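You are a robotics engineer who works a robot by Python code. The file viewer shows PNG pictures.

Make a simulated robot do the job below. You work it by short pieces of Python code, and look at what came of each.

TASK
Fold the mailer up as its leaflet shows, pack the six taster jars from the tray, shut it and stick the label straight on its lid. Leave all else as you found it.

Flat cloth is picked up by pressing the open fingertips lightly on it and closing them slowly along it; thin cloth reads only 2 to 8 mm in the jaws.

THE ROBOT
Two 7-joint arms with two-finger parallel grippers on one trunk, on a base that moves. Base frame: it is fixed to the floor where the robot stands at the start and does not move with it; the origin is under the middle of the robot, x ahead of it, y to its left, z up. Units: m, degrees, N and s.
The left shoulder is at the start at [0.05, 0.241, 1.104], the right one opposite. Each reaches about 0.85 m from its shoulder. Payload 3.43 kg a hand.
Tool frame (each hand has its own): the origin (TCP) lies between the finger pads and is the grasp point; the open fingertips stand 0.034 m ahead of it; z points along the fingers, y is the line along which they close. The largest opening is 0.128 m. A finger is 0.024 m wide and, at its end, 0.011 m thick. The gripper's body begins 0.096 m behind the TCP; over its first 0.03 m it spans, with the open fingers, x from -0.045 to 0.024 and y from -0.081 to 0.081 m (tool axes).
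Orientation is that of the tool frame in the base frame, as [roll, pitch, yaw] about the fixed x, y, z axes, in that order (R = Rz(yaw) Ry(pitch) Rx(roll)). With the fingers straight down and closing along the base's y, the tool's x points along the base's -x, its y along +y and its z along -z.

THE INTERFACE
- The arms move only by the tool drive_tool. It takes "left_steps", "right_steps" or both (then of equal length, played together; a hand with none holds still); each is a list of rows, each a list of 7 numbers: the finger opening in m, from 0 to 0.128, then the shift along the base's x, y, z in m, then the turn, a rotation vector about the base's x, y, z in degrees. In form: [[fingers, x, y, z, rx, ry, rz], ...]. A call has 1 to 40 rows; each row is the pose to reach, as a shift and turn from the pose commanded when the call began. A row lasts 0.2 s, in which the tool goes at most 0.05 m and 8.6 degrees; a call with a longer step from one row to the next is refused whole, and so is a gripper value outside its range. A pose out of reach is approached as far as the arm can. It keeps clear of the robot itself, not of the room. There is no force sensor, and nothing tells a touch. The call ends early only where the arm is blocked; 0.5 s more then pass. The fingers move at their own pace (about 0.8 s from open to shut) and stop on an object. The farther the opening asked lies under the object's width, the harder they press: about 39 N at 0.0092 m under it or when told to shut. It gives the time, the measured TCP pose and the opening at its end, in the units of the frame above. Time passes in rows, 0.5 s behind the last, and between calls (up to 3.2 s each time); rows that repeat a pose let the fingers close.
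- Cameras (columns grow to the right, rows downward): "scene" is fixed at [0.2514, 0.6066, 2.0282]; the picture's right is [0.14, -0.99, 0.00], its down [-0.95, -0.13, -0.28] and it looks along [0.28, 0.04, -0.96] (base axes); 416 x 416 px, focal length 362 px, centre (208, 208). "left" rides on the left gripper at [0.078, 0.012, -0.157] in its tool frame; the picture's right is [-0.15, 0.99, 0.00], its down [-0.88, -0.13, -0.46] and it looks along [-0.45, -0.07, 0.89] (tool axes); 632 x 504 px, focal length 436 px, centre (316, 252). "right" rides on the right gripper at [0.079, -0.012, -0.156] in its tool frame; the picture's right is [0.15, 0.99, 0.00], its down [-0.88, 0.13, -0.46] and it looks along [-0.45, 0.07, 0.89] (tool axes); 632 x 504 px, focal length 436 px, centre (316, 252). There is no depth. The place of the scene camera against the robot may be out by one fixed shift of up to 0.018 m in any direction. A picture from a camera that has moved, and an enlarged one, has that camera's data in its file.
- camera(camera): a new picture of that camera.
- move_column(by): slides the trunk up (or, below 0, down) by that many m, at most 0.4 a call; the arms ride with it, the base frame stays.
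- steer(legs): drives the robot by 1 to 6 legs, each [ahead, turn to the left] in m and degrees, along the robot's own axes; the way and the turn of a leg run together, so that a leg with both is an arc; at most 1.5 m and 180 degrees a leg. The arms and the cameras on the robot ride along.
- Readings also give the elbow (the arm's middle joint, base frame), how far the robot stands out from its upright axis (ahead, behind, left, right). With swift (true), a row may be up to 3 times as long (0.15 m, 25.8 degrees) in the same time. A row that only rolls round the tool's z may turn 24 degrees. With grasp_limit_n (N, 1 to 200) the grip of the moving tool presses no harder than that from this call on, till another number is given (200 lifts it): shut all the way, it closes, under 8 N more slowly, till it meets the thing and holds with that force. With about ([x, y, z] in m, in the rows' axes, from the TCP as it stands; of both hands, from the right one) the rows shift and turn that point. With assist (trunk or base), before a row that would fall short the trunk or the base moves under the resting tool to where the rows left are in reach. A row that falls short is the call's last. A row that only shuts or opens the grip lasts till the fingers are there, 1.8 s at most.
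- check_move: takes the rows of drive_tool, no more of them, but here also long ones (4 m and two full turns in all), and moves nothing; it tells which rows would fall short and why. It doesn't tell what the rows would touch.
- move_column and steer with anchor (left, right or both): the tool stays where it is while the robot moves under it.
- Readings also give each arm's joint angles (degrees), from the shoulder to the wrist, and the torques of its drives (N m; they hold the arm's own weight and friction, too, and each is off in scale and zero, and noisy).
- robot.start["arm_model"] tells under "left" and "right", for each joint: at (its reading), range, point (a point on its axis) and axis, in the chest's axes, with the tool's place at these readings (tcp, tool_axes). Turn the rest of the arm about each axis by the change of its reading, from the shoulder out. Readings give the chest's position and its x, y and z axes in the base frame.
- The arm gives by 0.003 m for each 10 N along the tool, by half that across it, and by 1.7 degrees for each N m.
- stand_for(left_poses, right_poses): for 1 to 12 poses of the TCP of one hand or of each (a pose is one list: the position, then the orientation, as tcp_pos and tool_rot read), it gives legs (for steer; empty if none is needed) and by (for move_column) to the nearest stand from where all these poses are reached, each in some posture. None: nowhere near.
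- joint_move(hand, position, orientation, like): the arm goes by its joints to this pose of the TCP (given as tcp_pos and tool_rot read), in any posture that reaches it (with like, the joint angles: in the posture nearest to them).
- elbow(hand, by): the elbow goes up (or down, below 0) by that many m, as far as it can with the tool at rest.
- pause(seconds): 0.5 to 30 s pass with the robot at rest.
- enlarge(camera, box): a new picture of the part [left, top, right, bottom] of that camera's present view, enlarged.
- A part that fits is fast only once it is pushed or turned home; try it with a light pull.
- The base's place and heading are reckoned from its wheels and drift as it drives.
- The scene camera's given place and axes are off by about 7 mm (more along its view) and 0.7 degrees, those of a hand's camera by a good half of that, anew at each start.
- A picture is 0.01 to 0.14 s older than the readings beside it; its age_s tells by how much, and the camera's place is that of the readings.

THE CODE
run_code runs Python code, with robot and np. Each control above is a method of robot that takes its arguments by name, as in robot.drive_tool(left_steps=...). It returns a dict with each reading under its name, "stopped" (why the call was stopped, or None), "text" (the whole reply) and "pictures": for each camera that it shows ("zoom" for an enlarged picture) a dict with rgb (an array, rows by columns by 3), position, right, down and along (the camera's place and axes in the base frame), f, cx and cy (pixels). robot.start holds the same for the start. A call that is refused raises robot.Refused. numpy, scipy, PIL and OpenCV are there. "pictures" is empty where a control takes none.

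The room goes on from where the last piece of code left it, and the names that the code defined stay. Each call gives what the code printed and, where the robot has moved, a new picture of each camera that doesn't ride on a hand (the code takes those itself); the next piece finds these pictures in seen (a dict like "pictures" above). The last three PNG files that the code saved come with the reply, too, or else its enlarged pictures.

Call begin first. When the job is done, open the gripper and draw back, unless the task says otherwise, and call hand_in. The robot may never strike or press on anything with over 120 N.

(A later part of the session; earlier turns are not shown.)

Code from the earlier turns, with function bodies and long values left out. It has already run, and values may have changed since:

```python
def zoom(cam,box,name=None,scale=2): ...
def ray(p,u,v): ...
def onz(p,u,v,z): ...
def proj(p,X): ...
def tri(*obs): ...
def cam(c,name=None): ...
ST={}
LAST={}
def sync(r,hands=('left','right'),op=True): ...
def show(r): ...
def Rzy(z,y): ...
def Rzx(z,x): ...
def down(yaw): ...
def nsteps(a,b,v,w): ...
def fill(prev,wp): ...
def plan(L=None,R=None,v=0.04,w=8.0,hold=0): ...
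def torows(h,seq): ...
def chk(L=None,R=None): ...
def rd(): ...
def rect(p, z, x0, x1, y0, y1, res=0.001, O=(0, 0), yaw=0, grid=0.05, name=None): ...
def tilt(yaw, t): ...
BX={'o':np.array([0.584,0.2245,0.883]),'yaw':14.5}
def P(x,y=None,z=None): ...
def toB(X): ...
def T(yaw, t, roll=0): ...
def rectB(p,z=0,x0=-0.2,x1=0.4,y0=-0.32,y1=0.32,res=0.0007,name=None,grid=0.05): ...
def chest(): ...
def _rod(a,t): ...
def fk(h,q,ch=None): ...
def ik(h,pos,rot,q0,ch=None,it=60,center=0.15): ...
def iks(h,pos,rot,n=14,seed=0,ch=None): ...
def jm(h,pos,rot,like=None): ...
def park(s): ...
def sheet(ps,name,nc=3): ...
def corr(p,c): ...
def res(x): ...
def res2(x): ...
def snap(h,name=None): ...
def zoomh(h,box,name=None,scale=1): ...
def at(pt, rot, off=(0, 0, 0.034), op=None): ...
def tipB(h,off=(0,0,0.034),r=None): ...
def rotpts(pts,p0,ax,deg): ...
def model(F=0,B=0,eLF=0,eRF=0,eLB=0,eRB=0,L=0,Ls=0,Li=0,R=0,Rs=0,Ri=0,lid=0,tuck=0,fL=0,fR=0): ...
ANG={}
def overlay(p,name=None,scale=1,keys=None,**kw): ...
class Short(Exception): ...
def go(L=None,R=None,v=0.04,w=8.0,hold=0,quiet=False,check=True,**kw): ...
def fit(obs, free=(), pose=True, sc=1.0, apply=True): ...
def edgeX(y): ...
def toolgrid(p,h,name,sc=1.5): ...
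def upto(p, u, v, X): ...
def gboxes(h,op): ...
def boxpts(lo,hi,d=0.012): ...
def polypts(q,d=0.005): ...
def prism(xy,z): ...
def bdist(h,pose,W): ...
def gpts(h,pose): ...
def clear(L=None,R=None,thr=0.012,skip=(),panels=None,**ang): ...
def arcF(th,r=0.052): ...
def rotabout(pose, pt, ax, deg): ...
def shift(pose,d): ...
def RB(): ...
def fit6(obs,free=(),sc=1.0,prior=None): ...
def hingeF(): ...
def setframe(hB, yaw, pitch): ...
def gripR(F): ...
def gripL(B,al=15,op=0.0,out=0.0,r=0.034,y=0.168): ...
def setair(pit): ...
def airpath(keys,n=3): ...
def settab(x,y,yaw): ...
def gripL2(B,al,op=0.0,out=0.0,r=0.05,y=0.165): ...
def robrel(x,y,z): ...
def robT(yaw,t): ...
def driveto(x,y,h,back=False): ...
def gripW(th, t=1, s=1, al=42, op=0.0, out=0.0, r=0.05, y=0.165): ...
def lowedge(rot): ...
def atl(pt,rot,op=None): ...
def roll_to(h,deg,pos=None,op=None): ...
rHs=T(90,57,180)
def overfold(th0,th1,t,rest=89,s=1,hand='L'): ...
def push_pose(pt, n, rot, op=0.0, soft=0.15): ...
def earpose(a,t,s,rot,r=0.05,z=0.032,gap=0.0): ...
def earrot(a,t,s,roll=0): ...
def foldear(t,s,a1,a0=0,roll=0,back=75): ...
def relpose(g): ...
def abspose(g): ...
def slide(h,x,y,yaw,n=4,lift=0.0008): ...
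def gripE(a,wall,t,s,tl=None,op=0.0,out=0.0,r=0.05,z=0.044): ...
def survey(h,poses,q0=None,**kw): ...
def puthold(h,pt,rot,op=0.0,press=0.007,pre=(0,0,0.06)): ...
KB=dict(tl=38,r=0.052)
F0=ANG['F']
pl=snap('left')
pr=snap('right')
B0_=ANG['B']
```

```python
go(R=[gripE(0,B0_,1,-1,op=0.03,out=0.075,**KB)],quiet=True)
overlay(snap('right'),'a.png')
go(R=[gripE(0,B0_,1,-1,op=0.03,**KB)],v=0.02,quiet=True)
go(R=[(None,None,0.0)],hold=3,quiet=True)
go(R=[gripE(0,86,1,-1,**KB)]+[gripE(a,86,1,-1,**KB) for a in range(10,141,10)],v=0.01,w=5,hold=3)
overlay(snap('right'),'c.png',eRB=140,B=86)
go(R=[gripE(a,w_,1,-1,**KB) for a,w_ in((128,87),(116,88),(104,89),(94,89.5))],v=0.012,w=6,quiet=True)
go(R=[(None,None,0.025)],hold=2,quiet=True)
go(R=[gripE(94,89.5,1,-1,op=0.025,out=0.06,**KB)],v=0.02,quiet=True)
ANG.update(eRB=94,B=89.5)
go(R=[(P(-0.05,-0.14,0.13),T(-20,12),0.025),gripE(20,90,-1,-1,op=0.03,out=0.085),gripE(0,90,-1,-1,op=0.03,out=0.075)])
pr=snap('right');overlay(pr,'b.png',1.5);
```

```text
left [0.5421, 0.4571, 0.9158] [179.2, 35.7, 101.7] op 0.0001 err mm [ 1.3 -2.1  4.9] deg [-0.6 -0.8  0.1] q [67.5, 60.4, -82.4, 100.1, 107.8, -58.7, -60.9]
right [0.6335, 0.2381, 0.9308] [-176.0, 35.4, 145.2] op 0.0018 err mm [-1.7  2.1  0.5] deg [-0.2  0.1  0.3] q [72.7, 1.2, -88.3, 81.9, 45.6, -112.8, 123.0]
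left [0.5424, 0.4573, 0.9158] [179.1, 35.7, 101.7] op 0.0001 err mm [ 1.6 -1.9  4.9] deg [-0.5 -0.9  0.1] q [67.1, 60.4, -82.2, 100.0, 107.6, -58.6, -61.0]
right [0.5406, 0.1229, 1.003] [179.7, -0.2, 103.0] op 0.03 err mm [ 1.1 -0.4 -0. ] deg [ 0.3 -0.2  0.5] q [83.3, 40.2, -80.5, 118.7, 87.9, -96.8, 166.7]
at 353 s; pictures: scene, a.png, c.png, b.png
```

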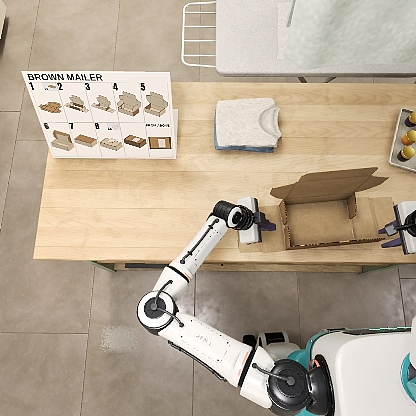

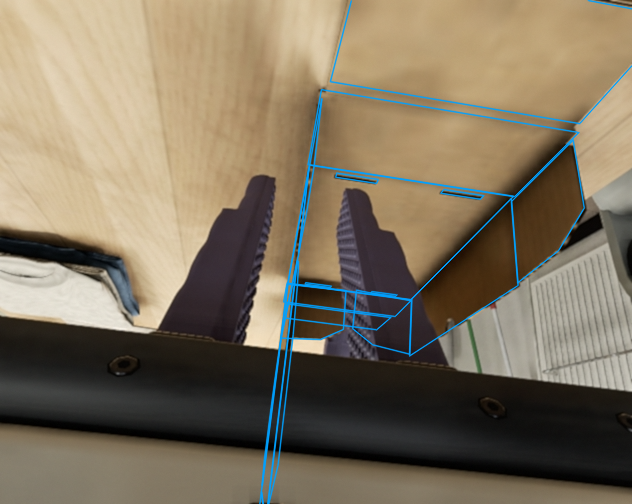

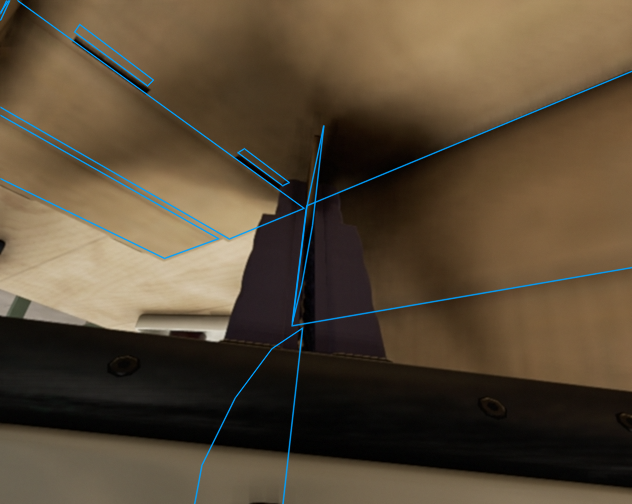

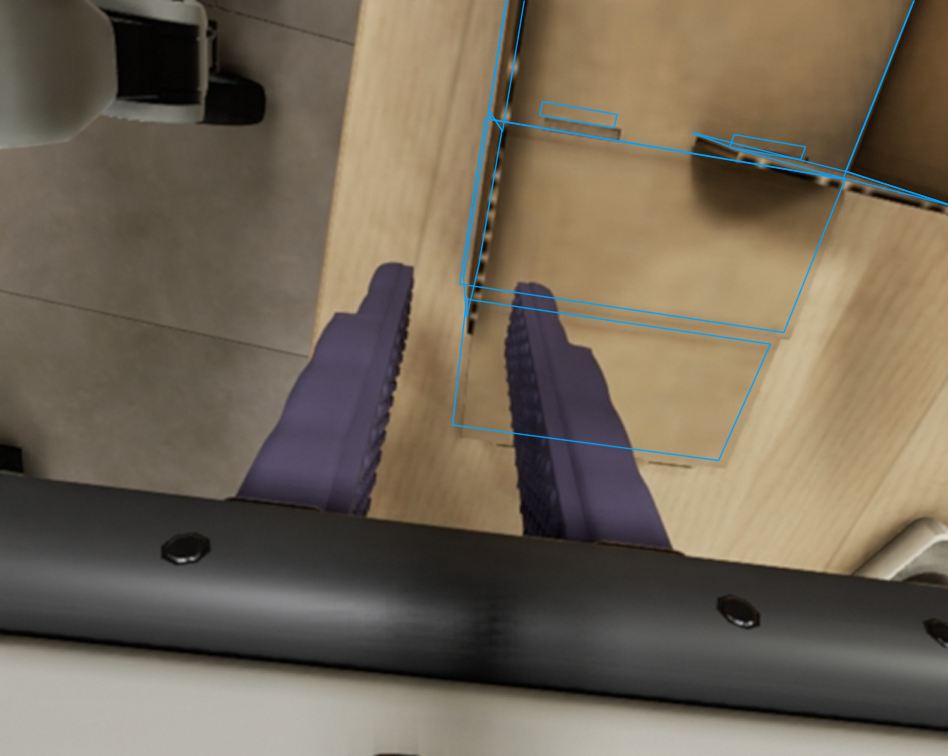

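```python
o_old=BX['o'].copy();y_old=BX['yaw']
fit([(pr,'RF1',(544,124)),(pr,'RF2',(621,134)),(pr,('Ri',2),(726,467)),(pr,('Ri',3),(461,436)),(pr,('eRF',2),(471,332)),(pr,('R',2),(790,340))],free=('F',),sc=1.5)
BX['o']=0.7*BX['o']+0.3*o_old
F0=ANG['F']
go(R=[gripE(0,F0,-1,-1,op=0.03)],v=0.02,quiet=True)
go(R=[(None,None,0.0)],hold=3,quiet=True)
go(R=[gripE(0,86,-1,-1)]+[gripE(a,86,-1,-1) for a in range(10,141,10)],v=0.01,w=5,hold=3)
overlay(snap('right'),'c.png',eRF=140,F=86)
go(R=[gripE(a,w_,-1,-1) for a,w_ in((128,87),(116,88),(104,89),(94,90))],v=0.012,w=6,quiet=True)
go(R=[(None,None,0.02)],hold=2,quiet=True)
go(R=[gripE(94,90,-1,-1,op=0.02,out=0.07)],v=0.02,quiet=True)
ANG.update(eRF=94,F=90)
go(R=[(P(-0.03,-0.08,0.15),T(60,0),0.128)],quiet=True)
pr=snap('right');overlay(pr,'b.png',1.5);zoom('scene',[246,155,416,290],'a.png');
```

```text
pose [0.5793 0.2942 0.884 ] 13.45 shift mm [ 2. -4.] 0.91 {'F': np.float64(90.3)} res px [1.  1.2 0.2 0.3 0.2 0.3]
left [0.5421, 0.4569, 0.9158] [179.3, 35.8, 101.7] op 0.0001 err mm [ 1.3 -2.3  4.9] deg [-0.7 -0.7  0. ] q [66.7, 60.2, -82.3, 99.7, 107.7, -58.3, -61.4]
right [0.5524, 0.2131, 0.9305] [-176.3, 2.8, -116.5] op 0.002 err mm [-0.6  0.8  0.3] deg [-0.1 -0.7 -0.1] q [82.9, 23.6, -94.4, 106.4, 77.2, -84.5, 32.1]
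at 369 s; pictures: scene, c.png, b.png, a.png
```

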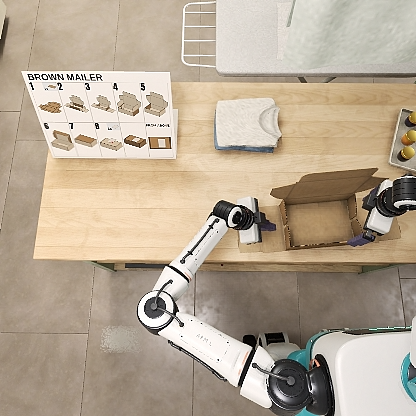

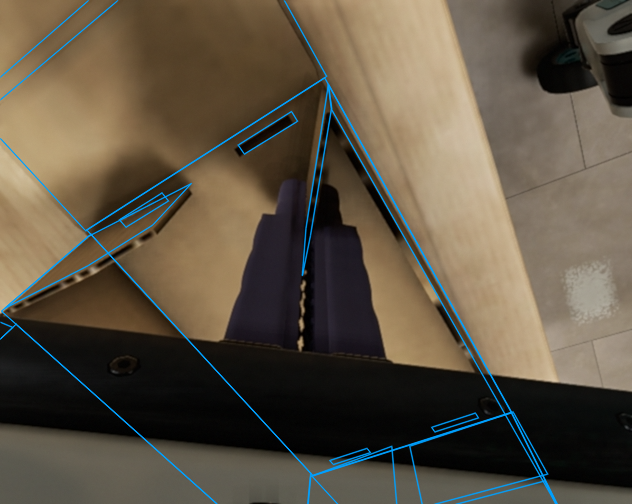

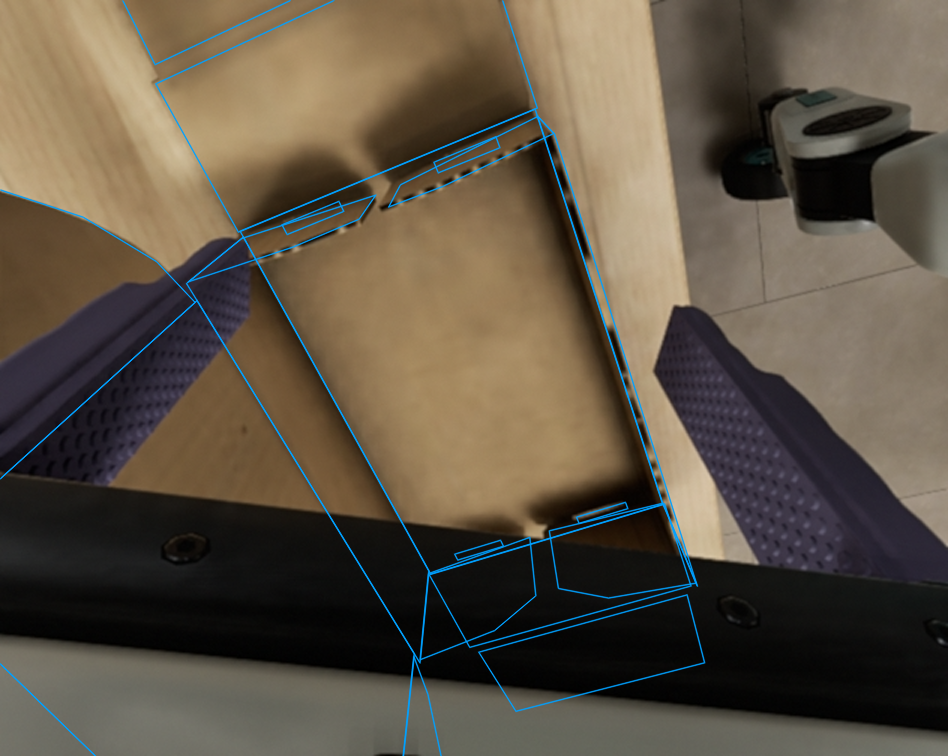

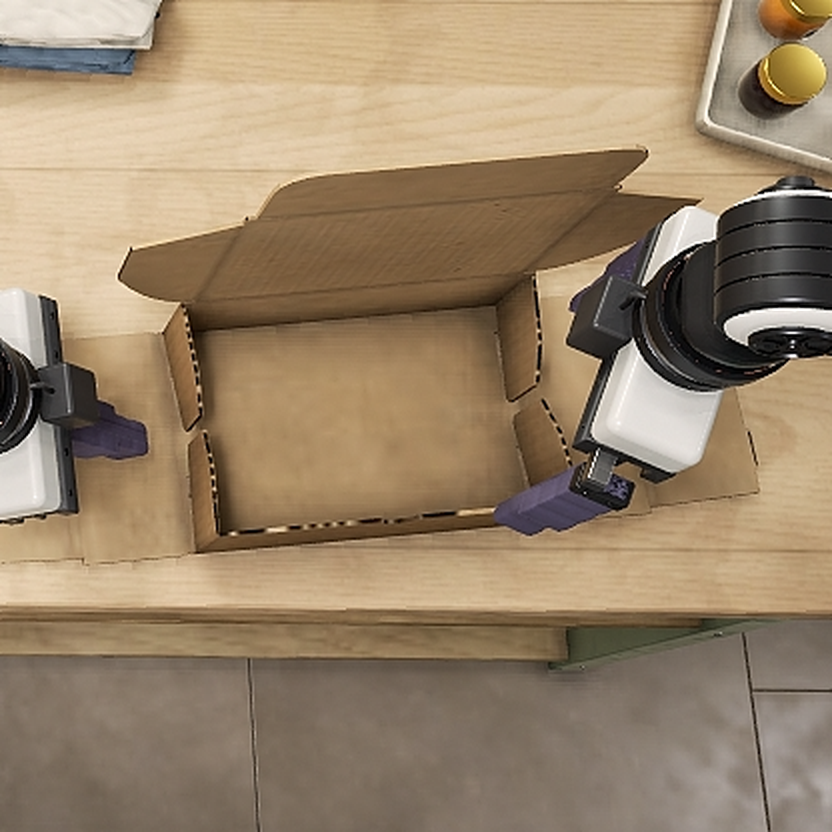

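```python
BX['yaw']=13.2
go(L=[atl((0,0.155,0.015),T(-90,35)),(P(-0.04,0.36,0.16),T(-90,40),0.128)],v=0.03,quiet=True)
rP=T(90,8)
go(R=[(P(-0.0752,-0.045,0.125),rP,0.03)],quiet=True)
pr=snap('right');overlay(pr,'a.png',1.5);pl=snap('left');overlay(pl,'b.png',1.5)
gp=(P(-0.0752,-0.04,0.048),rP,0.0)
for s in(-1,1):
    g=rotabout(gp,(0,s*0.1155,-0.001),(-s,0,0),32);q=ik('right',g[0],g[1],LAST['r']['right_joint angles'])
    M={k:P(rotpts(v,[0,s*0.1155,0],[-s,0,0],32)) for k,v in model(**{**ANG,('L' if s>0 else 'R'):32}).items() if not k.startswith('slot')}
    print(s,clear(R=g,L=ST['left'],panels=M,skip=('F',)),np.round(q[0]),q[1])
```

```text
-1 [] [ 62.  51. -74. 118.  93. -58. -33.] 3.510833468576701e-16
1 [] [ 106.  -11. -108.   81.  107.  -97.   -5.] 1.1102230246251565e-16
at 373 s; pictures: scene, a.png, b.png
```

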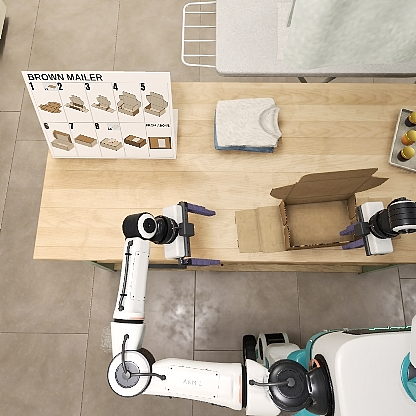

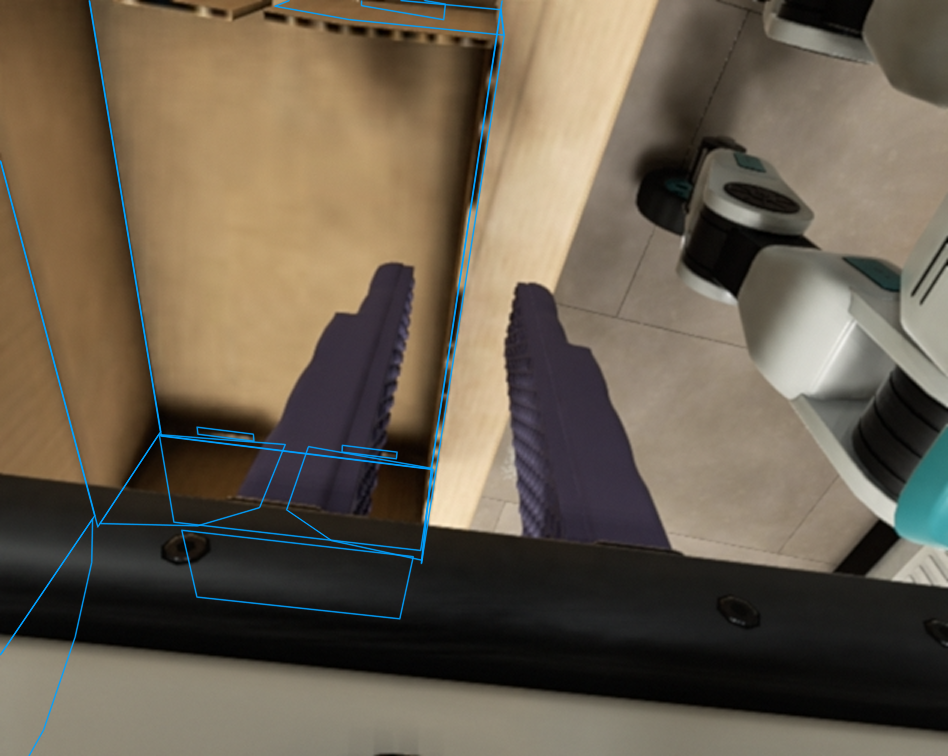

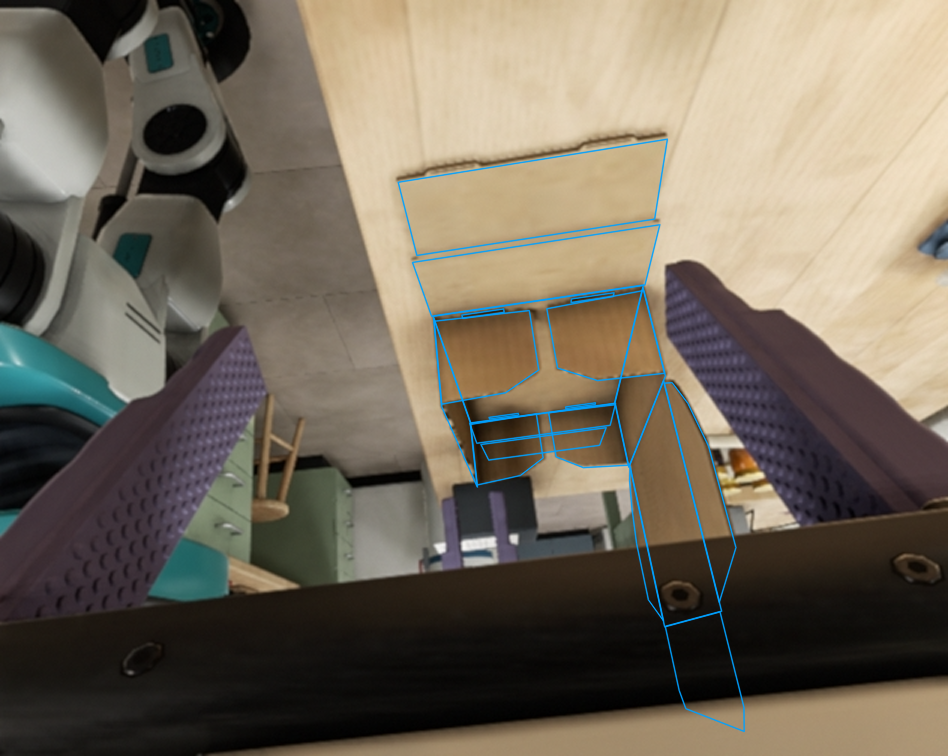

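```python
BX['o']=P(0,0.002,0)
gp=(P(-0.0752,-0.04,0.048),rP,0.0)
go(R=[(gp[0],rP,0.03)],v=0.02,quiet=True);go(R=[gp],hold=3,quiet=True)
def rock(s,a): return shift(rotabout(gp,(0,s*0.1155,-0.001),(-s,0,0),a),(0,0,0.0008*(a>0)))
go(R=[rock(1,a) for a in range(4,33,4)],v=0.015,w=4,hold=2)
snap('left','a.png')
go(R=[rock(1,a) for a in range(28,-1,-4)],v=0.015,w=4,hold=1,quiet=True)
pl=snap('left');overlay(pl,'b.png',1.5,L=15);
```

```text
left [0.4577, 0.6361, 1.0407] [179.6, 39.8, 102.9] op 0.1278 err mm [ 0.2 -0.6 -3.3] deg [ 0.3 -0.3 -0. ] q [70.0, 84.7, -69.6, 92.0, 127.6, -84.9, -83.2]
right [0.5038, 0.2882, 1.0098] [179.9, -23.5, -76.7] op 0.0024 err mm [ 1.  -1.3  2. ] deg [0.5 0.2 0.1] q [96.7, -9.2, -97.7, 81.0, 97.0, -105.9, -2.5]
at 380 s; pictures: scene, a.png, b.png
```

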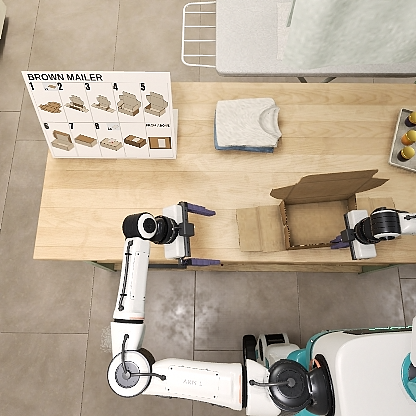

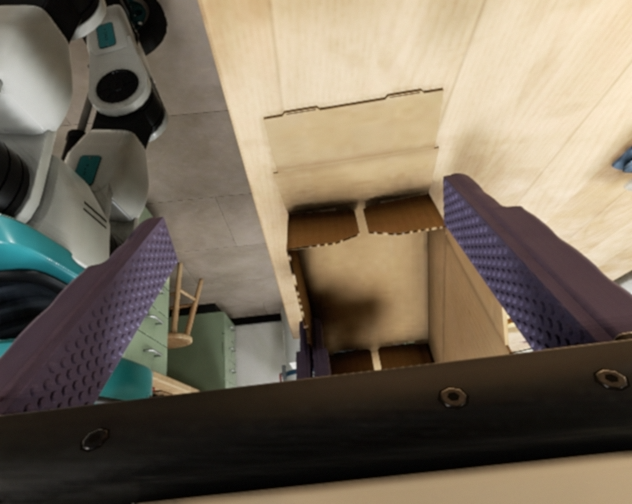

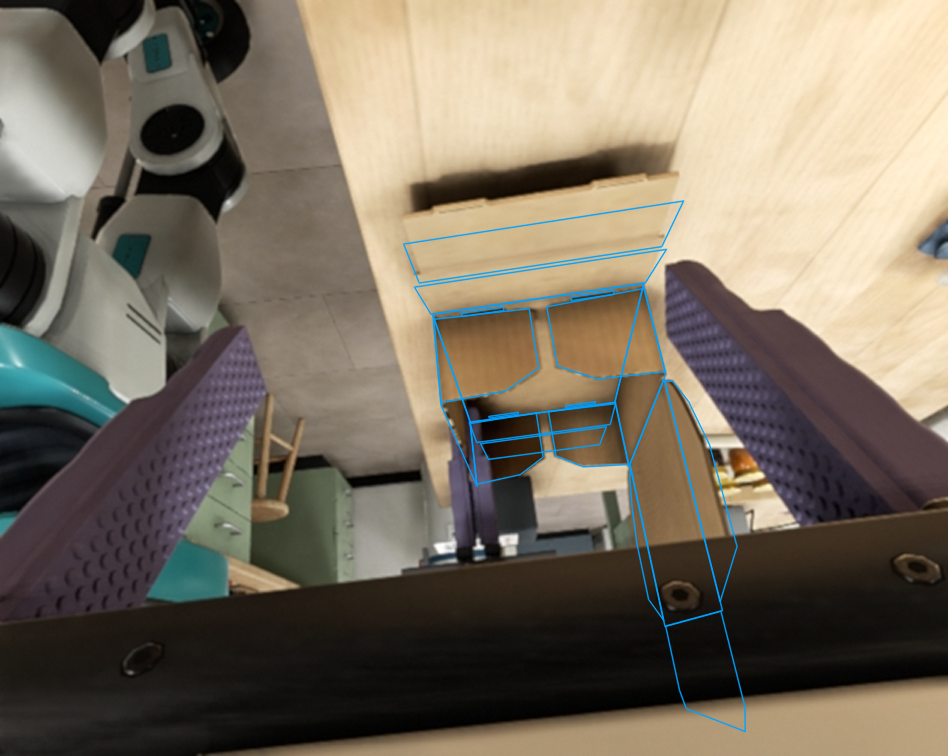

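```python
for s,amax in((1,40),(-1,42)):
    g=rock(s,amax)
    M={k:P(rotpts(v,[0,s*0.1155,0],[-s,0,0],amax)) for k,v in model(**{**ANG,('L' if s>0 else 'R'):amax}).items() if not k.startswith('slot')}
    m=clear(R=g,L=ST['left'],panels=M,skip=('F',));print(s,m)
    if m: continue
    try:
        go(R=[rock(s,a) for a in np.linspace(0,amax,10)[1:]],v=0.018,w=5,hold=2)
    except Short as e:
        print(e)
        if np.linalg.norm(ST['right'][0]-gp[0])<0.003: continue
    go(R=[rock(s,a) for a in np.linspace(amax,0,10)[1:]],v=0.018,w=5,hold=1,quiet=True)
go(R=[(None,None,0.03)],hold=2,quiet=True)
go(R=[(P(-0.0752,-0.05,0.125),rP,0.03)],v=0.025,quiet=True)
go(R=[(P(-0.03,-0.27,0.15),T(88,35),0.128)],L=[(P(-0.03,0.30,0.15),T(-88,38),0.128)],quiet=True)
pl=snap('left');overlay(pl,'b.png',1.5,L=15);pr=snap('right');overlay(pr,'a.png',1.5,R=15);
```

```text
1 []
right hand would fall short: row 9 (row 9: the arm would meet the robot's body; short by 0.005 m and 2.0 degrees; no clear posture reaches the last pose from here; it does with the tool turned by [3.0, -12.0, 8.0] degrees about the base axes; with assist the robot looks for a place from which the rows are in reach)
-1 []
left [0.4575, 0.6364, 1.0405] [179.7, 39.7, 103.0] op 0.1278 err mm [-0.  -0.3 -3.5] deg [ 0.3 -0.2 -0. ] q [69.9, 84.7, -69.9, 91.9, 127.7, -84.5, -83.5]
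right [0.5266, 0.1883, 0.9715] [-179.8, 50.1, -76.6] op 0.0024 err mm [ 0.5 -2.1  0.8] deg [ 0.1 -0.1  0. ] q [65.3, 58.7, -82.0, 117.1, 108.7, -45.1, -50.0]
at 389 s; pictures: scene, b.png, a.png
```

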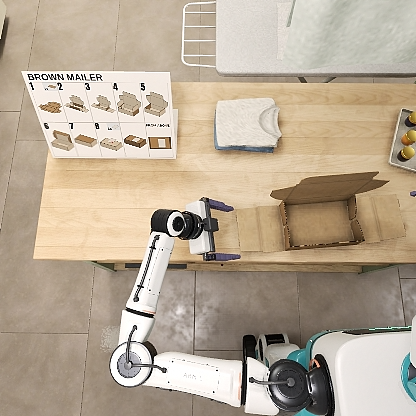

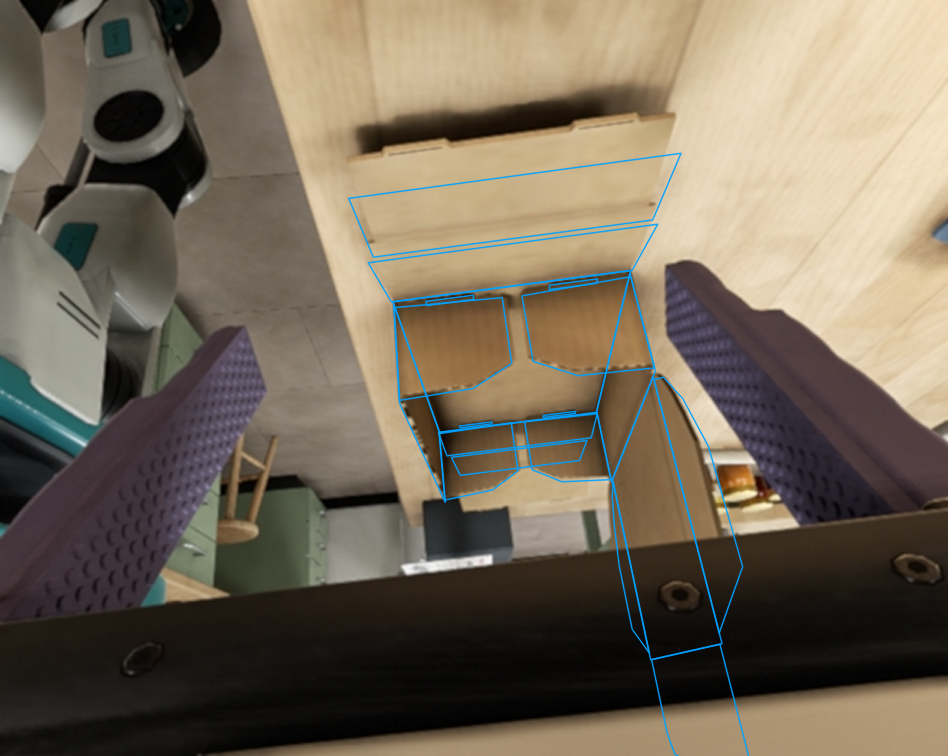

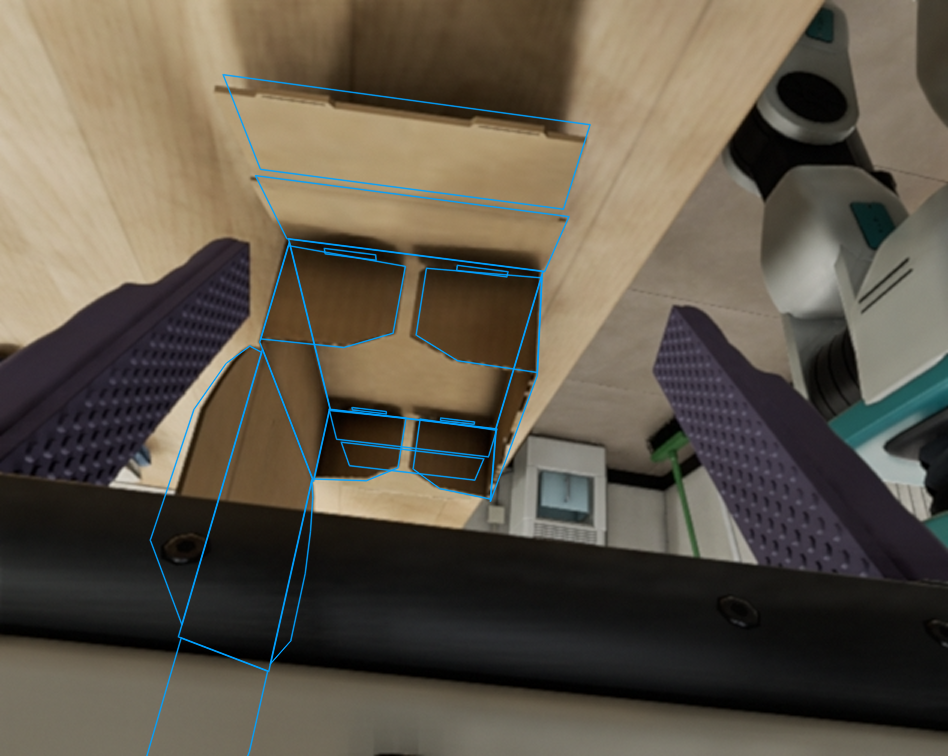

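```python
ANG.update(L=8,R=17)
fit([(pl,('Li',3),(348,160)),(pl,('Li',2),(675,117)),(pl,('L',3),(367,243)),(pl,('L',2),(657,205)),(pl,('F',2),(399,398)),(pl,('B',2),(653,368)),(pl,('eLF',2),(509,358)),(pl,('eLB',2),(530,357)),
(pr,('Ri',2),(216,91)),(pr,('Ri',3),(584,142)),(pr,('R',2),(251,179)),(pr,('R',3),(566,219)),(pr,('B',1),(260,339)),(pr,('F',1),(535,372)),(pr,('eRF',2),(414,336)),(pr,('eRB',2),(394,334))],free=('L','R','F','B'),sc=1.5)
rHi=T(90,27);hin=(0,-0.055,0)
print(clear(R=atl(hin,rHi,0.0)))
def gripFlap(lid,s=1,B=90,op=0.0,out=0.0,tl=60):
    zt=np.array([0,-s*np.sin(np.radians(tl)),-np.cos(np.radians(tl))])
    g=(P(np.array([0.0749,s*0.155,0.172])-zt*out),RB()*Rzx(zt,[0,0,-1]),op)
    return rotabout(rotabout(g,(0.074,0,0.068),(0,-1,0),lid),(0.074,0,0),(0,-1,0),B-90)
survey('left',[(gripFlap(0,op=0.035,out=0.06),{},()),(gripFlap(-16),dict(lid=-16),('fL',))],other=atl(hin,rHi,0.0))
```

```text
pose [0.5789 0.2986 0.884 ] 13.33 shift mm [0.7 1.3] 0.13 {'L': np.float64(8.1), 'R': np.float64(17.3), 'F': np.float64(90.1), 'B': np.float64(90.9)} res px [1.2 1.7 2.6 2.  3.4 1.6 3.8 1.5 0.6 1.5 2.4 2.7 3.  2.9 0.2 1.6]
['r.f+-base 0', 'r.f--base 0', 'r.body-lid -9', 'r.body-fR -10', 'r.f+-table 2', 'r.f--table 2']
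{} ['r.body-lid -9', 'r.body-fR -10'] [60, 54, -46, 75, 126, -85, -72] 0.0
{'lid': -16} ['r.body-lid 6', 'r.body-fR 3'] [63, 38, -48, 58, 120, -92, -63] 0.0
at 389 s; pictures: none, as the robot has not moved
```

```python
def Rs(s,t): return RB()*Rzx((0,-s*np.sin(np.radians(t)),-np.cos(np.radians(t))),(-1,0,0))
def holdin(s,x=-0.005,u=0.06,z=0.0,t=22):
    rot=Rs(s,t);yy=0.0105 if rot.apply([0,1,0])[2]<0 else -0.0105
    return at((x,s*u,z),rot,(0,yy,0.034),0.0)
def by_A(s,A,t,o,x=-0.003):   # lower finger's pad corner at A=(u,z)
    tr=np.radians(t);zt=np.array([-np.sin(tr),-np.cos(tr)]);w=np.array([-np.cos(tr),np.sin(tr)])
    c=np.array(A)-0.034*zt+o/2*w
    return (P(x,s*c[0],c[1]),Rs(s,t),o)
def innerC(phi,l=0.048,gap=0.0):
    f=np.radians(phi);h=np.array([0.1155-0.0065*np.sin(f/2),0.069+0.0065*np.cos(f/2)])
    return h+l*np.array([-np.sin(f),np.cos(f)])+(0.0018+gap)*np.array([np.cos(f),np.sin(f)])
def rollpose(s,phi,t,o=None,uA=0.1175,l=0.048,gap=0.0,x=-0.003):
    tr=np.radians(t);w=np.array([-np.cos(tr),np.sin(tr)]);C=innerC(phi,l,gap);f=np.radians(phi);n=np.array([np.cos(f),np.sin(f)])
    if w@n<0 and phi<80: C=C-w*0.011*min(1,-(w@n)/0.3)+0   # back corner leads
    if w@n<0 and phi<80: C=C+n*(0.011*-(w@n))*(1-min(1,-(w@n)/0.3))
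    if o is None: o=(uA-C[0])/np.cos(tr)
    return by_A(s,C-o*w,t,o,x)
ROLL=[(0,64,0.06),(15,62,0.06),(30,59,0.06),(45,53,None),(60,45,None),(75,36,None),(90,27,None),(105,19,None),(120,13,None),(135,8,None),(150,4,None),(162,2,None),(172,1,None),(180,0,None)]
def wingA(s,th,r,t,o): 
    a=np.radians(th);return by_A(s,np.array([0.1155,0])+r*np.array([np.cos(a),np.sin(a)])+0.0018*np.array([np.sin(a),-np.cos(a)]),t,o)
ANG2=dict(lid=-8,B=89)
survey('left',[(by_A(1,(0.236,0.0135),68,0.05),dict(**ANG2),())]+[(wingA(1,th,0.12,t,0.05),dict(L=th,**ANG2),()) for th,t in((20,68),(45,68),(70,66),(88,64))]+[(rollpose(1,ph,t,o),dict(L=90,Ls=ph/2,Li=ph/2,**ANG2),()) for ph,t,o in ROLL],other=holdin(-1))
print([round(rollpose(1,*k)[2],4) for k in ROLL])
```

```text
{'lid': -8, 'B': 89} ['l.f+-Li -1', 'l.f+-table 5'] [27, 58, -34, 74, 133, -82, -8] 0.0
Traceback (most recent call last):
  File "code78", line 23, in <module>
    survey('left',[(by_A(1,(0.236,0.0135),68,0.05),dict(**ANG2),())]+[(wingA(1,th,0.12,t,0.05),dict(L=th,**ANG2),()) for th,t in((20,68),(45,68),(70,66),(88,64))]+[(rollpose(1,ph,t,o),dict(L=90,Ls=ph/2,Li=ph/2,**ANG2),()) for ph,t,o in ROLL],other=holdin(-1))
    ~~~~~~^^^^^^^^^^^^^^^^^^^^^^^^^^^^^^^^^^^^^^^^^^^^^^^^^^^^^^^^^^^^^^^^^^^^^^^^^^^^^^^^^^^^^^^^^^^^^^^^^^^^^^^^^^^^^^^^^^^^^^^^^^^^^^^^^^^^^^^^^^^^^^^^^^^^^^^^^^^^^^^^^^^^^^^^^^^^^^^^^^^^^^^^^^^^^^^^^^^^^^^^^^^^^^^^^^^^^^^^^^^^^^^^^^^^^^^^^^^^^^^^^^^^^^^^^
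  File "code65", line 16, in survey
    m=[x for x in clear(**o,skip=skip,**ang) if not(x.startswith(('r.' if h=='left' else 'l.')+'f') and ('base' in x or 'table' in x))]
                  ~~~~~^^^^^^^^^^^^^^^^^^^^^
TypeError: clear() got multiple values for keyword argument 'L'
at 389 s; pictures: none, as the robot has not moved
```

```python
def panels(**ang): return {k:P(q) for k,q in model(**{**ANG,**ang}).items() if not k.startswith('slot')}
def survey(h,poses,q0=None,**kw):
    q=LAST['r'][h+'_joint angles'] if q0 is None else q0
    for g,ang,skip in poses:
        q,e,er,mg,el=ik(h,g[0],g[1],q)
        o={'L':g,'R':kw.get('other')} if h=='left' else {'R':g,'L':kw.get('other')}
        m=[x for x in clear(**o,skip=skip,panels=panels(**ang)) if not(x.startswith(('r.' if h=='left' else 'l.')+'f') and ('base' in x or 'table' in x))]
        print({k:round(float(v)) for k,v in ang.items() if k not in('lid','B')},m,np.round(q).astype(int).tolist(),round(e,3))
survey('left',[(by_A(1,(0.24,0.0125),68,0.05),dict(**ANG2),())]+[(wingA(1,th,0.122,t,0.05),dict(L=th,**ANG2),()) for th,t in((20,68),(45,68),(70,66),(88,64))]+[(rollpose(1,ph,t,o),dict(L=90,Ls=ph/2,Li=ph/2,**ANG2),()) for ph,t,o in ROLL],other=holdin(-1))
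print([round(float(rollpose(1,*k)[2]),4) for k in ROLL])
```

```text
{} ['l.f+-Li 1', 'l.f+-table 4', 'l.body-table 11'] [27, 58, -34, 73, 133, -83, -9] 0.0
{'L': 20} ['l.f+-Li 1'] [21, 54, -19, 78, 124, -87, 0] 0.0
{'L': 45} ['l.f+-Li 2'] [22, 52, -14, 87, 121, -86, 11] 0.0
{'L': 70} ['l.f+-Li 2'] [25, 51, -15, 95, 117, -82, 21] 0.0
{'L': 88} ['l.f+-Li 2'] [29, 49, -20, 100, 113, -79, 28] 0.0
{'L': 90, 'Ls': 0, 'Li': 0} ['l.f--Li 2'] [23, 48, -19, 94, 113, -80, 18] 0.0
{'L': 90, 'Ls': 8, 'Li': 8} ['l.f--Li 2'] [25, 48, -21, 96, 111, -78, 21] 0.0
{'L': 90, 'Ls': 15, 'Li': 15} ['l.f+-L 7', 'l.f--Li 2'] [28, 49, -25, 99, 108, -76, 26] 0.0
{'L': 90, 'Ls': 22, 'Li': 22} ['l.f+-eLF 11', 'l.f+-L 2', 'l.f--Li 2'] [33, 50, -31, 102, 104, -75, 31] 0.0
{'L': 90, 'Ls': 30, 'Li': 30} ['l.f+-eLF 9', 'l.f+-eLB 10', 'l.f+-L 2', 'l.f--Li 2'] [42, 51, -40, 104, 99, -75, 38] 0.0
{'L': 90, 'Ls': 38, 'Li': 38} ['l.f+-eLF 9', 'l.f+-eLB 10', 'l.f+-L 2', 'l.f--Li 2'] [52, 51, -52, 106, 94, -76, 46] 0.0
{'L': 90, 'Ls': 45, 'Li': 45} ['l.f+-eLF 9', 'l.f+-eLB 10', 'l.f+-L 2', 'l.f--Li 2'] [63, 49, -64, 107, 90, -78, 54] 0.0
{'L': 90, 'Ls': 52, 'Li': 52} ['l.f+-eLF 9', 'l.f+-eLB 10', 'l.f+-L 2', 'l.f--Li 2'] [73, 46, -76, 106, 89, -79, 60] 0.0
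{'L': 90, 'Ls': 60, 'Li': 60} ['l.f+-eLF 9', 'l.f+-eLB 10', 'l.f+-L 2', 'l.f--Li 2'] [80, 42, -84, 105, 88, -79, 63] 0.0
{'L': 90, 'Ls': 68, 'Li': 68} ['l.f+-eLF 9', 'l.f+-eLB 10', 'l.f+-L 2', 'l.f--Li 2'] [84, 39, -90, 104, 87, -80, 66] 0.0
{'L': 90, 'Ls': 75, 'Li': 75} ['l.f+-eLF 9', 'l.f+-eLB 10', 'l.f+-L 2', 'l.F+-L 7', 'l.f+-Li 11', 'l.f--Li 2', 'l.F+-Li 12'] [86, 37, -94, 103, 87, -81, 68] 0.0
{'L': 90, 'Ls': 81, 'Li': 81} ['l.f+-eLF 9', 'l.f+-eLB 10', 'l.f+-L 2', 'l.F+-L 4', 'l.f+-Li 10', 'l.f--Li 2', 'l.F+-Li 10'] [87, 36, -96, 102, 87, -81, 69] 0.0
{'L': 90, 'Ls': 86, 'Li': 86} ['l.f+-eLF 9', 'l.f--eLF 7', 'l.f+-eLB 10', 'l.f--eLB 7', 'l.f+-L 2', 'l.F+-L 3', 'l.f+-Li 9', 'l.f--Li 2', 'l.F+-Li 9', 'l.F--Li 7'] [87, 36, -97, 102, 86, -82, 69] 0.0
{'L': 90, 'Ls': 90, 'Li': 90} ['l.f+-eLF 9', 'l.f--eLF 1', 'l.F--eLF 12', 'l.f+-eLB 10', 'l.f--eLB 1', 'l.f+-L 2', 'l.f--L 8', 'l.F+-L 2', 'l.F--L 8', 'l.f+-Li 8', 'l.f--Li 2', 'l.F+-Li 8', 'l.F--Li 2'] [88, 35, -97, 102, 86, -82, 69] 0.0
[0.06, 0.06, 0.06, 0.0617, 0.0649, 0.0641, 0.0613, 0.0571, 0.0514, 0.0436, 0.0339, 0.025, 0.0169, 0.0103]
at 389 s; pictures: none, as the robot has not moved
```

```python
def sethold(s,press=0.007,**k):
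    key='L' if s>0 else 'R';h='left' if s>0 else 'right'
    go(**{key:[holdin(s,x=-0.03,u=0.12,z=0.12),holdin(s,z=0.08,**k),holdin(s,z=0.01,**k)]},v=0.03,quiet=True)
    go(**{key:[holdin(s,z=-press,**k)]},v=0.006)
go(R=[(P(-0.05,-0.25,0.17),T(45,25),0.0)],quiet=True)
sethold(-1)
go(L=[gripFlap(0,B=91,op=0.035,out=0.07)],quiet=True)
overlay(snap('left'),'a.png')
go(L=[gripFlap(0,B=91,op=0.035)],v=0.02,quiet=True);go(L=[(None,None,0.0)],hold=3,quiet=True)
go(L=[gripFlap(l,B=89) for l in(-5,-10,-15,-20)],v=0.008,w=3,hold=2)
go(L=[gripFlap(l,B=89.5) for l in(-15,-10)],v=0.008,w=3,quiet=True)
go(L=[(None,None,0.04)],hold=2,quiet=True)
go(L=[gripFlap(-10,B=89.5,op=0.04,out=0.07)],v=0.025,quiet=True)
go(L=[(P(-0.01,0.30,0.15),T(-88,42),0.128)],quiet=True)
pl=snap('left');overlay(pl,'b.png',1.5,lid=-8,B=89.5);
```

```text
left [0.4796, 0.5825, 1.034] [179.6, 37.9, 104.8] op 0.1278 err mm [-0.9 -0.1  0. ] deg [ 0.2 -0.3 -0.2] q [69.5, 81.4, -69.4, 100.5, 122.8, -77.1, -71.9]
right [0.5905, 0.2369, 0.9174] [158.0, 0.3, -166.5] op 0.0 err mm [1.9 0.7 4.9] deg [ 0.1 -0.3  0.2] q [79.1, 32.3, -93.1, 97.7, 89.8, -62.8, 61.3]
left [0.6526, 0.4762, 1.0484] [-143.6, 54.6, 134.5] op 0.0019 err mm [-0.8  0.6 -0.4] deg [-0.  -0.9  0.2] q [76.4, 38.9, -75.4, 49.6, 140.3, -88.7, -68.9]
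right [0.5903, 0.2374, 0.9174] [158.0, 0.2, -166.4] op 0.0 err mm [1.7 1.2 4.9] deg [ 0.  -0.2  0.3] q [79.3, 32.3, -92.9, 97.9, 90.1, -63.0, 61.4]
at 406 s; pictures: scene, a.png, b.png
```

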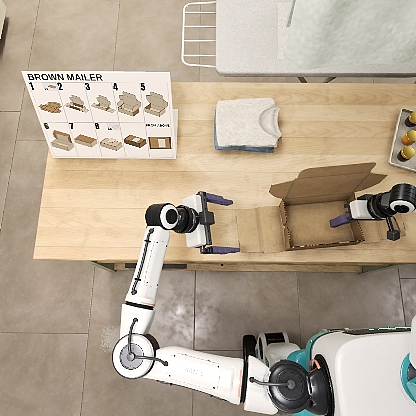

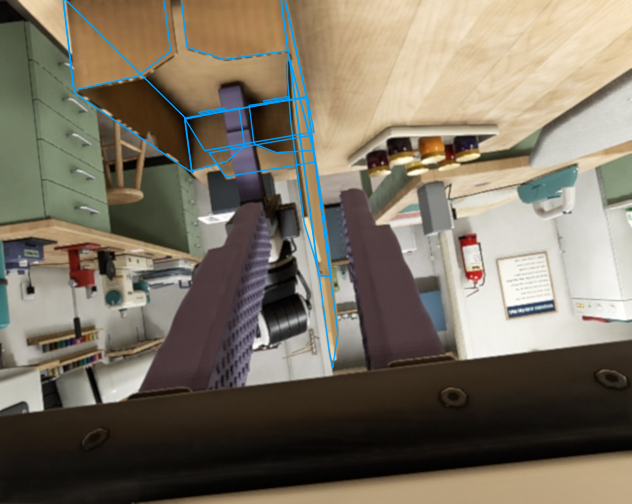

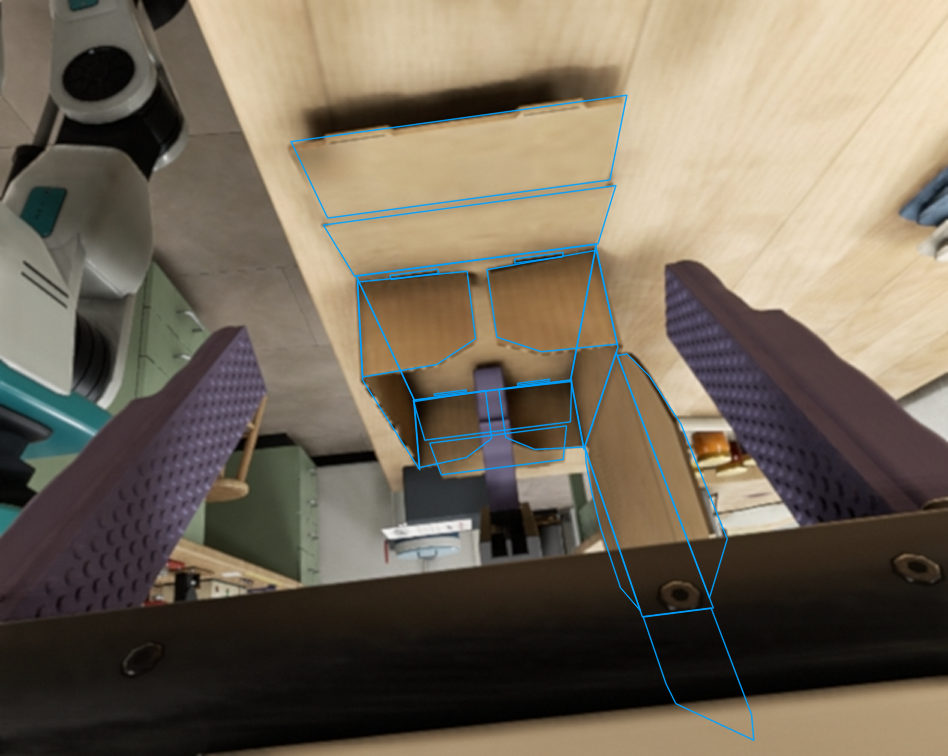

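```python
ANG.update(lid=-7,B=89.5)
go(L=[(P(-0.02,0.33,0.13),Rs(1,45),0.05),by_A(1,(0.285,0.04),66,0.05),by_A(1,(0.275,0.0135),68,0.05)],v=0.03,quiet=True)
overlay(snap('left'),'a.png',1.5)
go(L=[by_A(1,(0.24,0.0125),68,0.05)],v=0.01)
overlay(snap('left'),'b.png',1.5)
```

```text
left [0.5153, 0.554, 0.9322] [-112.2, 0.0, -166.8] op 0.0499 err mm [-0.3  1.  -0.2] deg [ 0.2  0.  -0.1] q [49.4, 66.4, -71.7, 73.5, 152.3, -74.6, -18.9]
right [0.5905, 0.2374, 0.9175] [158.0, 0.2, -166.4] op 0.0 err mm [1.9 1.2 5. ] deg [ 0.  -0.2  0.3] q [79.5, 32.4, -92.8, 98.0, 90.2, -63.2, 61.4]
at 411 s; pictures: scene, a.png, b.png
```

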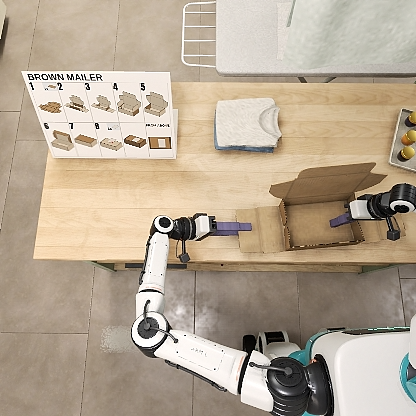

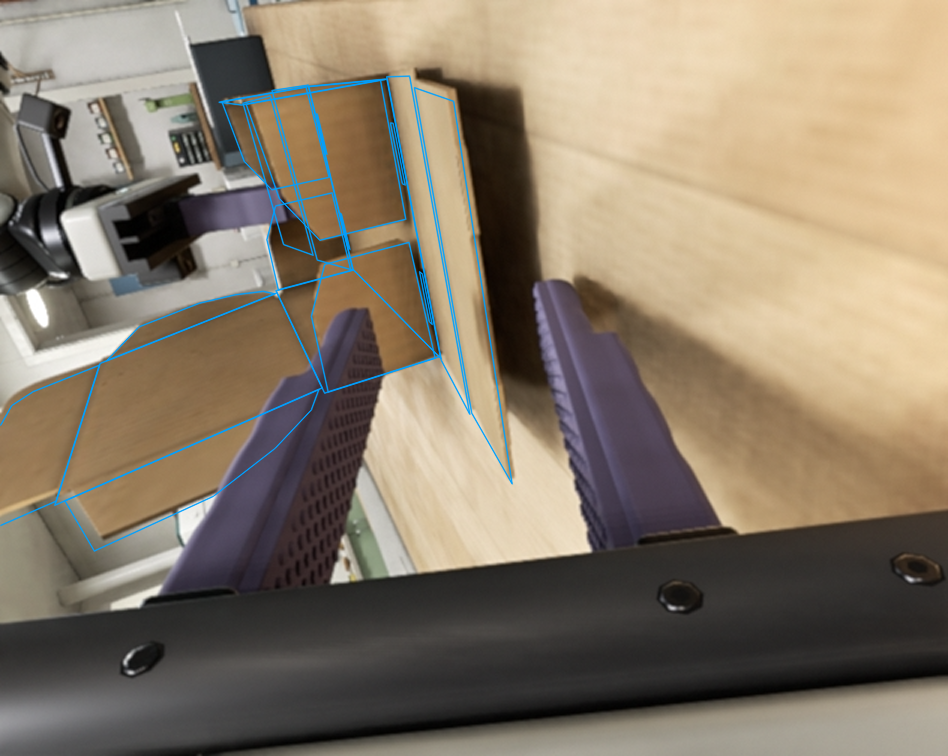

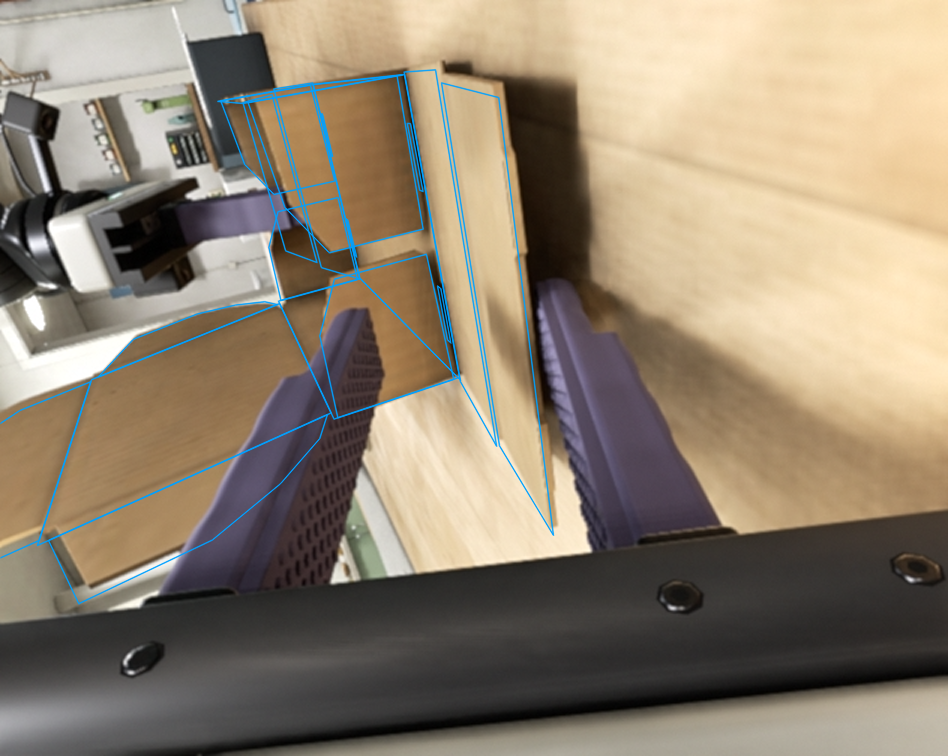

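```python
go(L=[wingA(1,th,r,68,0.05) for th,r in((10,0.123),(16,0.121),(24,0.119),(32,0.118),(40,0.118),(50,0.118),(60,0.118))],v=0.01)
overlay(snap('left'),'a.png',1.5,L=58)
go(L=[wingA(1,th,0.118,66,0.05) for th in(68,76,84,92,98)],v=0.01,hold=2)
overlay(snap('left'),'b.png',1.5,L=90,Ls=8,Li=8);overlay(snap('right'),'c.png',1.5,L=90,Ls=8,Li=8);
```

```text
left [0.5291, 0.4904, 1.0199] [-112.3, 0.1, -166.7] op 0.0499 err mm [-1.2 -0.4 -1.3] deg [ 0.3 -0.  -0. ] q [55.7, 70.5, -67.9, 92.2, 148.5, -65.8, -1.3]
right [0.5905, 0.2374, 0.9175] [158.0, 0.2, -166.4] op 0.0 err mm [1.9 1.2 5. ] deg [ 0.  -0.2  0.3] q [79.5, 32.4, -92.8, 98.0, 90.2, -63.2, 61.4]
left [0.5464, 0.4151, 1.0369] [-113.9, -0.1, -166.7] op 0.0502 err mm [-1.6 -1.3 -0.9] deg [-0.1  0.1 -0. ] q [60.9, 65.1, -70.5, 100.9, 141.0, -55.4, 11.3]
right [0.5905, 0.2374, 0.9175] [158.0, 0.3, -166.4] op 0.0 err mm [1.9 1.2 5. ] deg [ 0.1 -0.3  0.3] q [79.5, 32.4, -92.8, 98.0, 90.2, -63.2, 61.4]
at 417 s; pictures: scene, a.png, b.png, c.png
```

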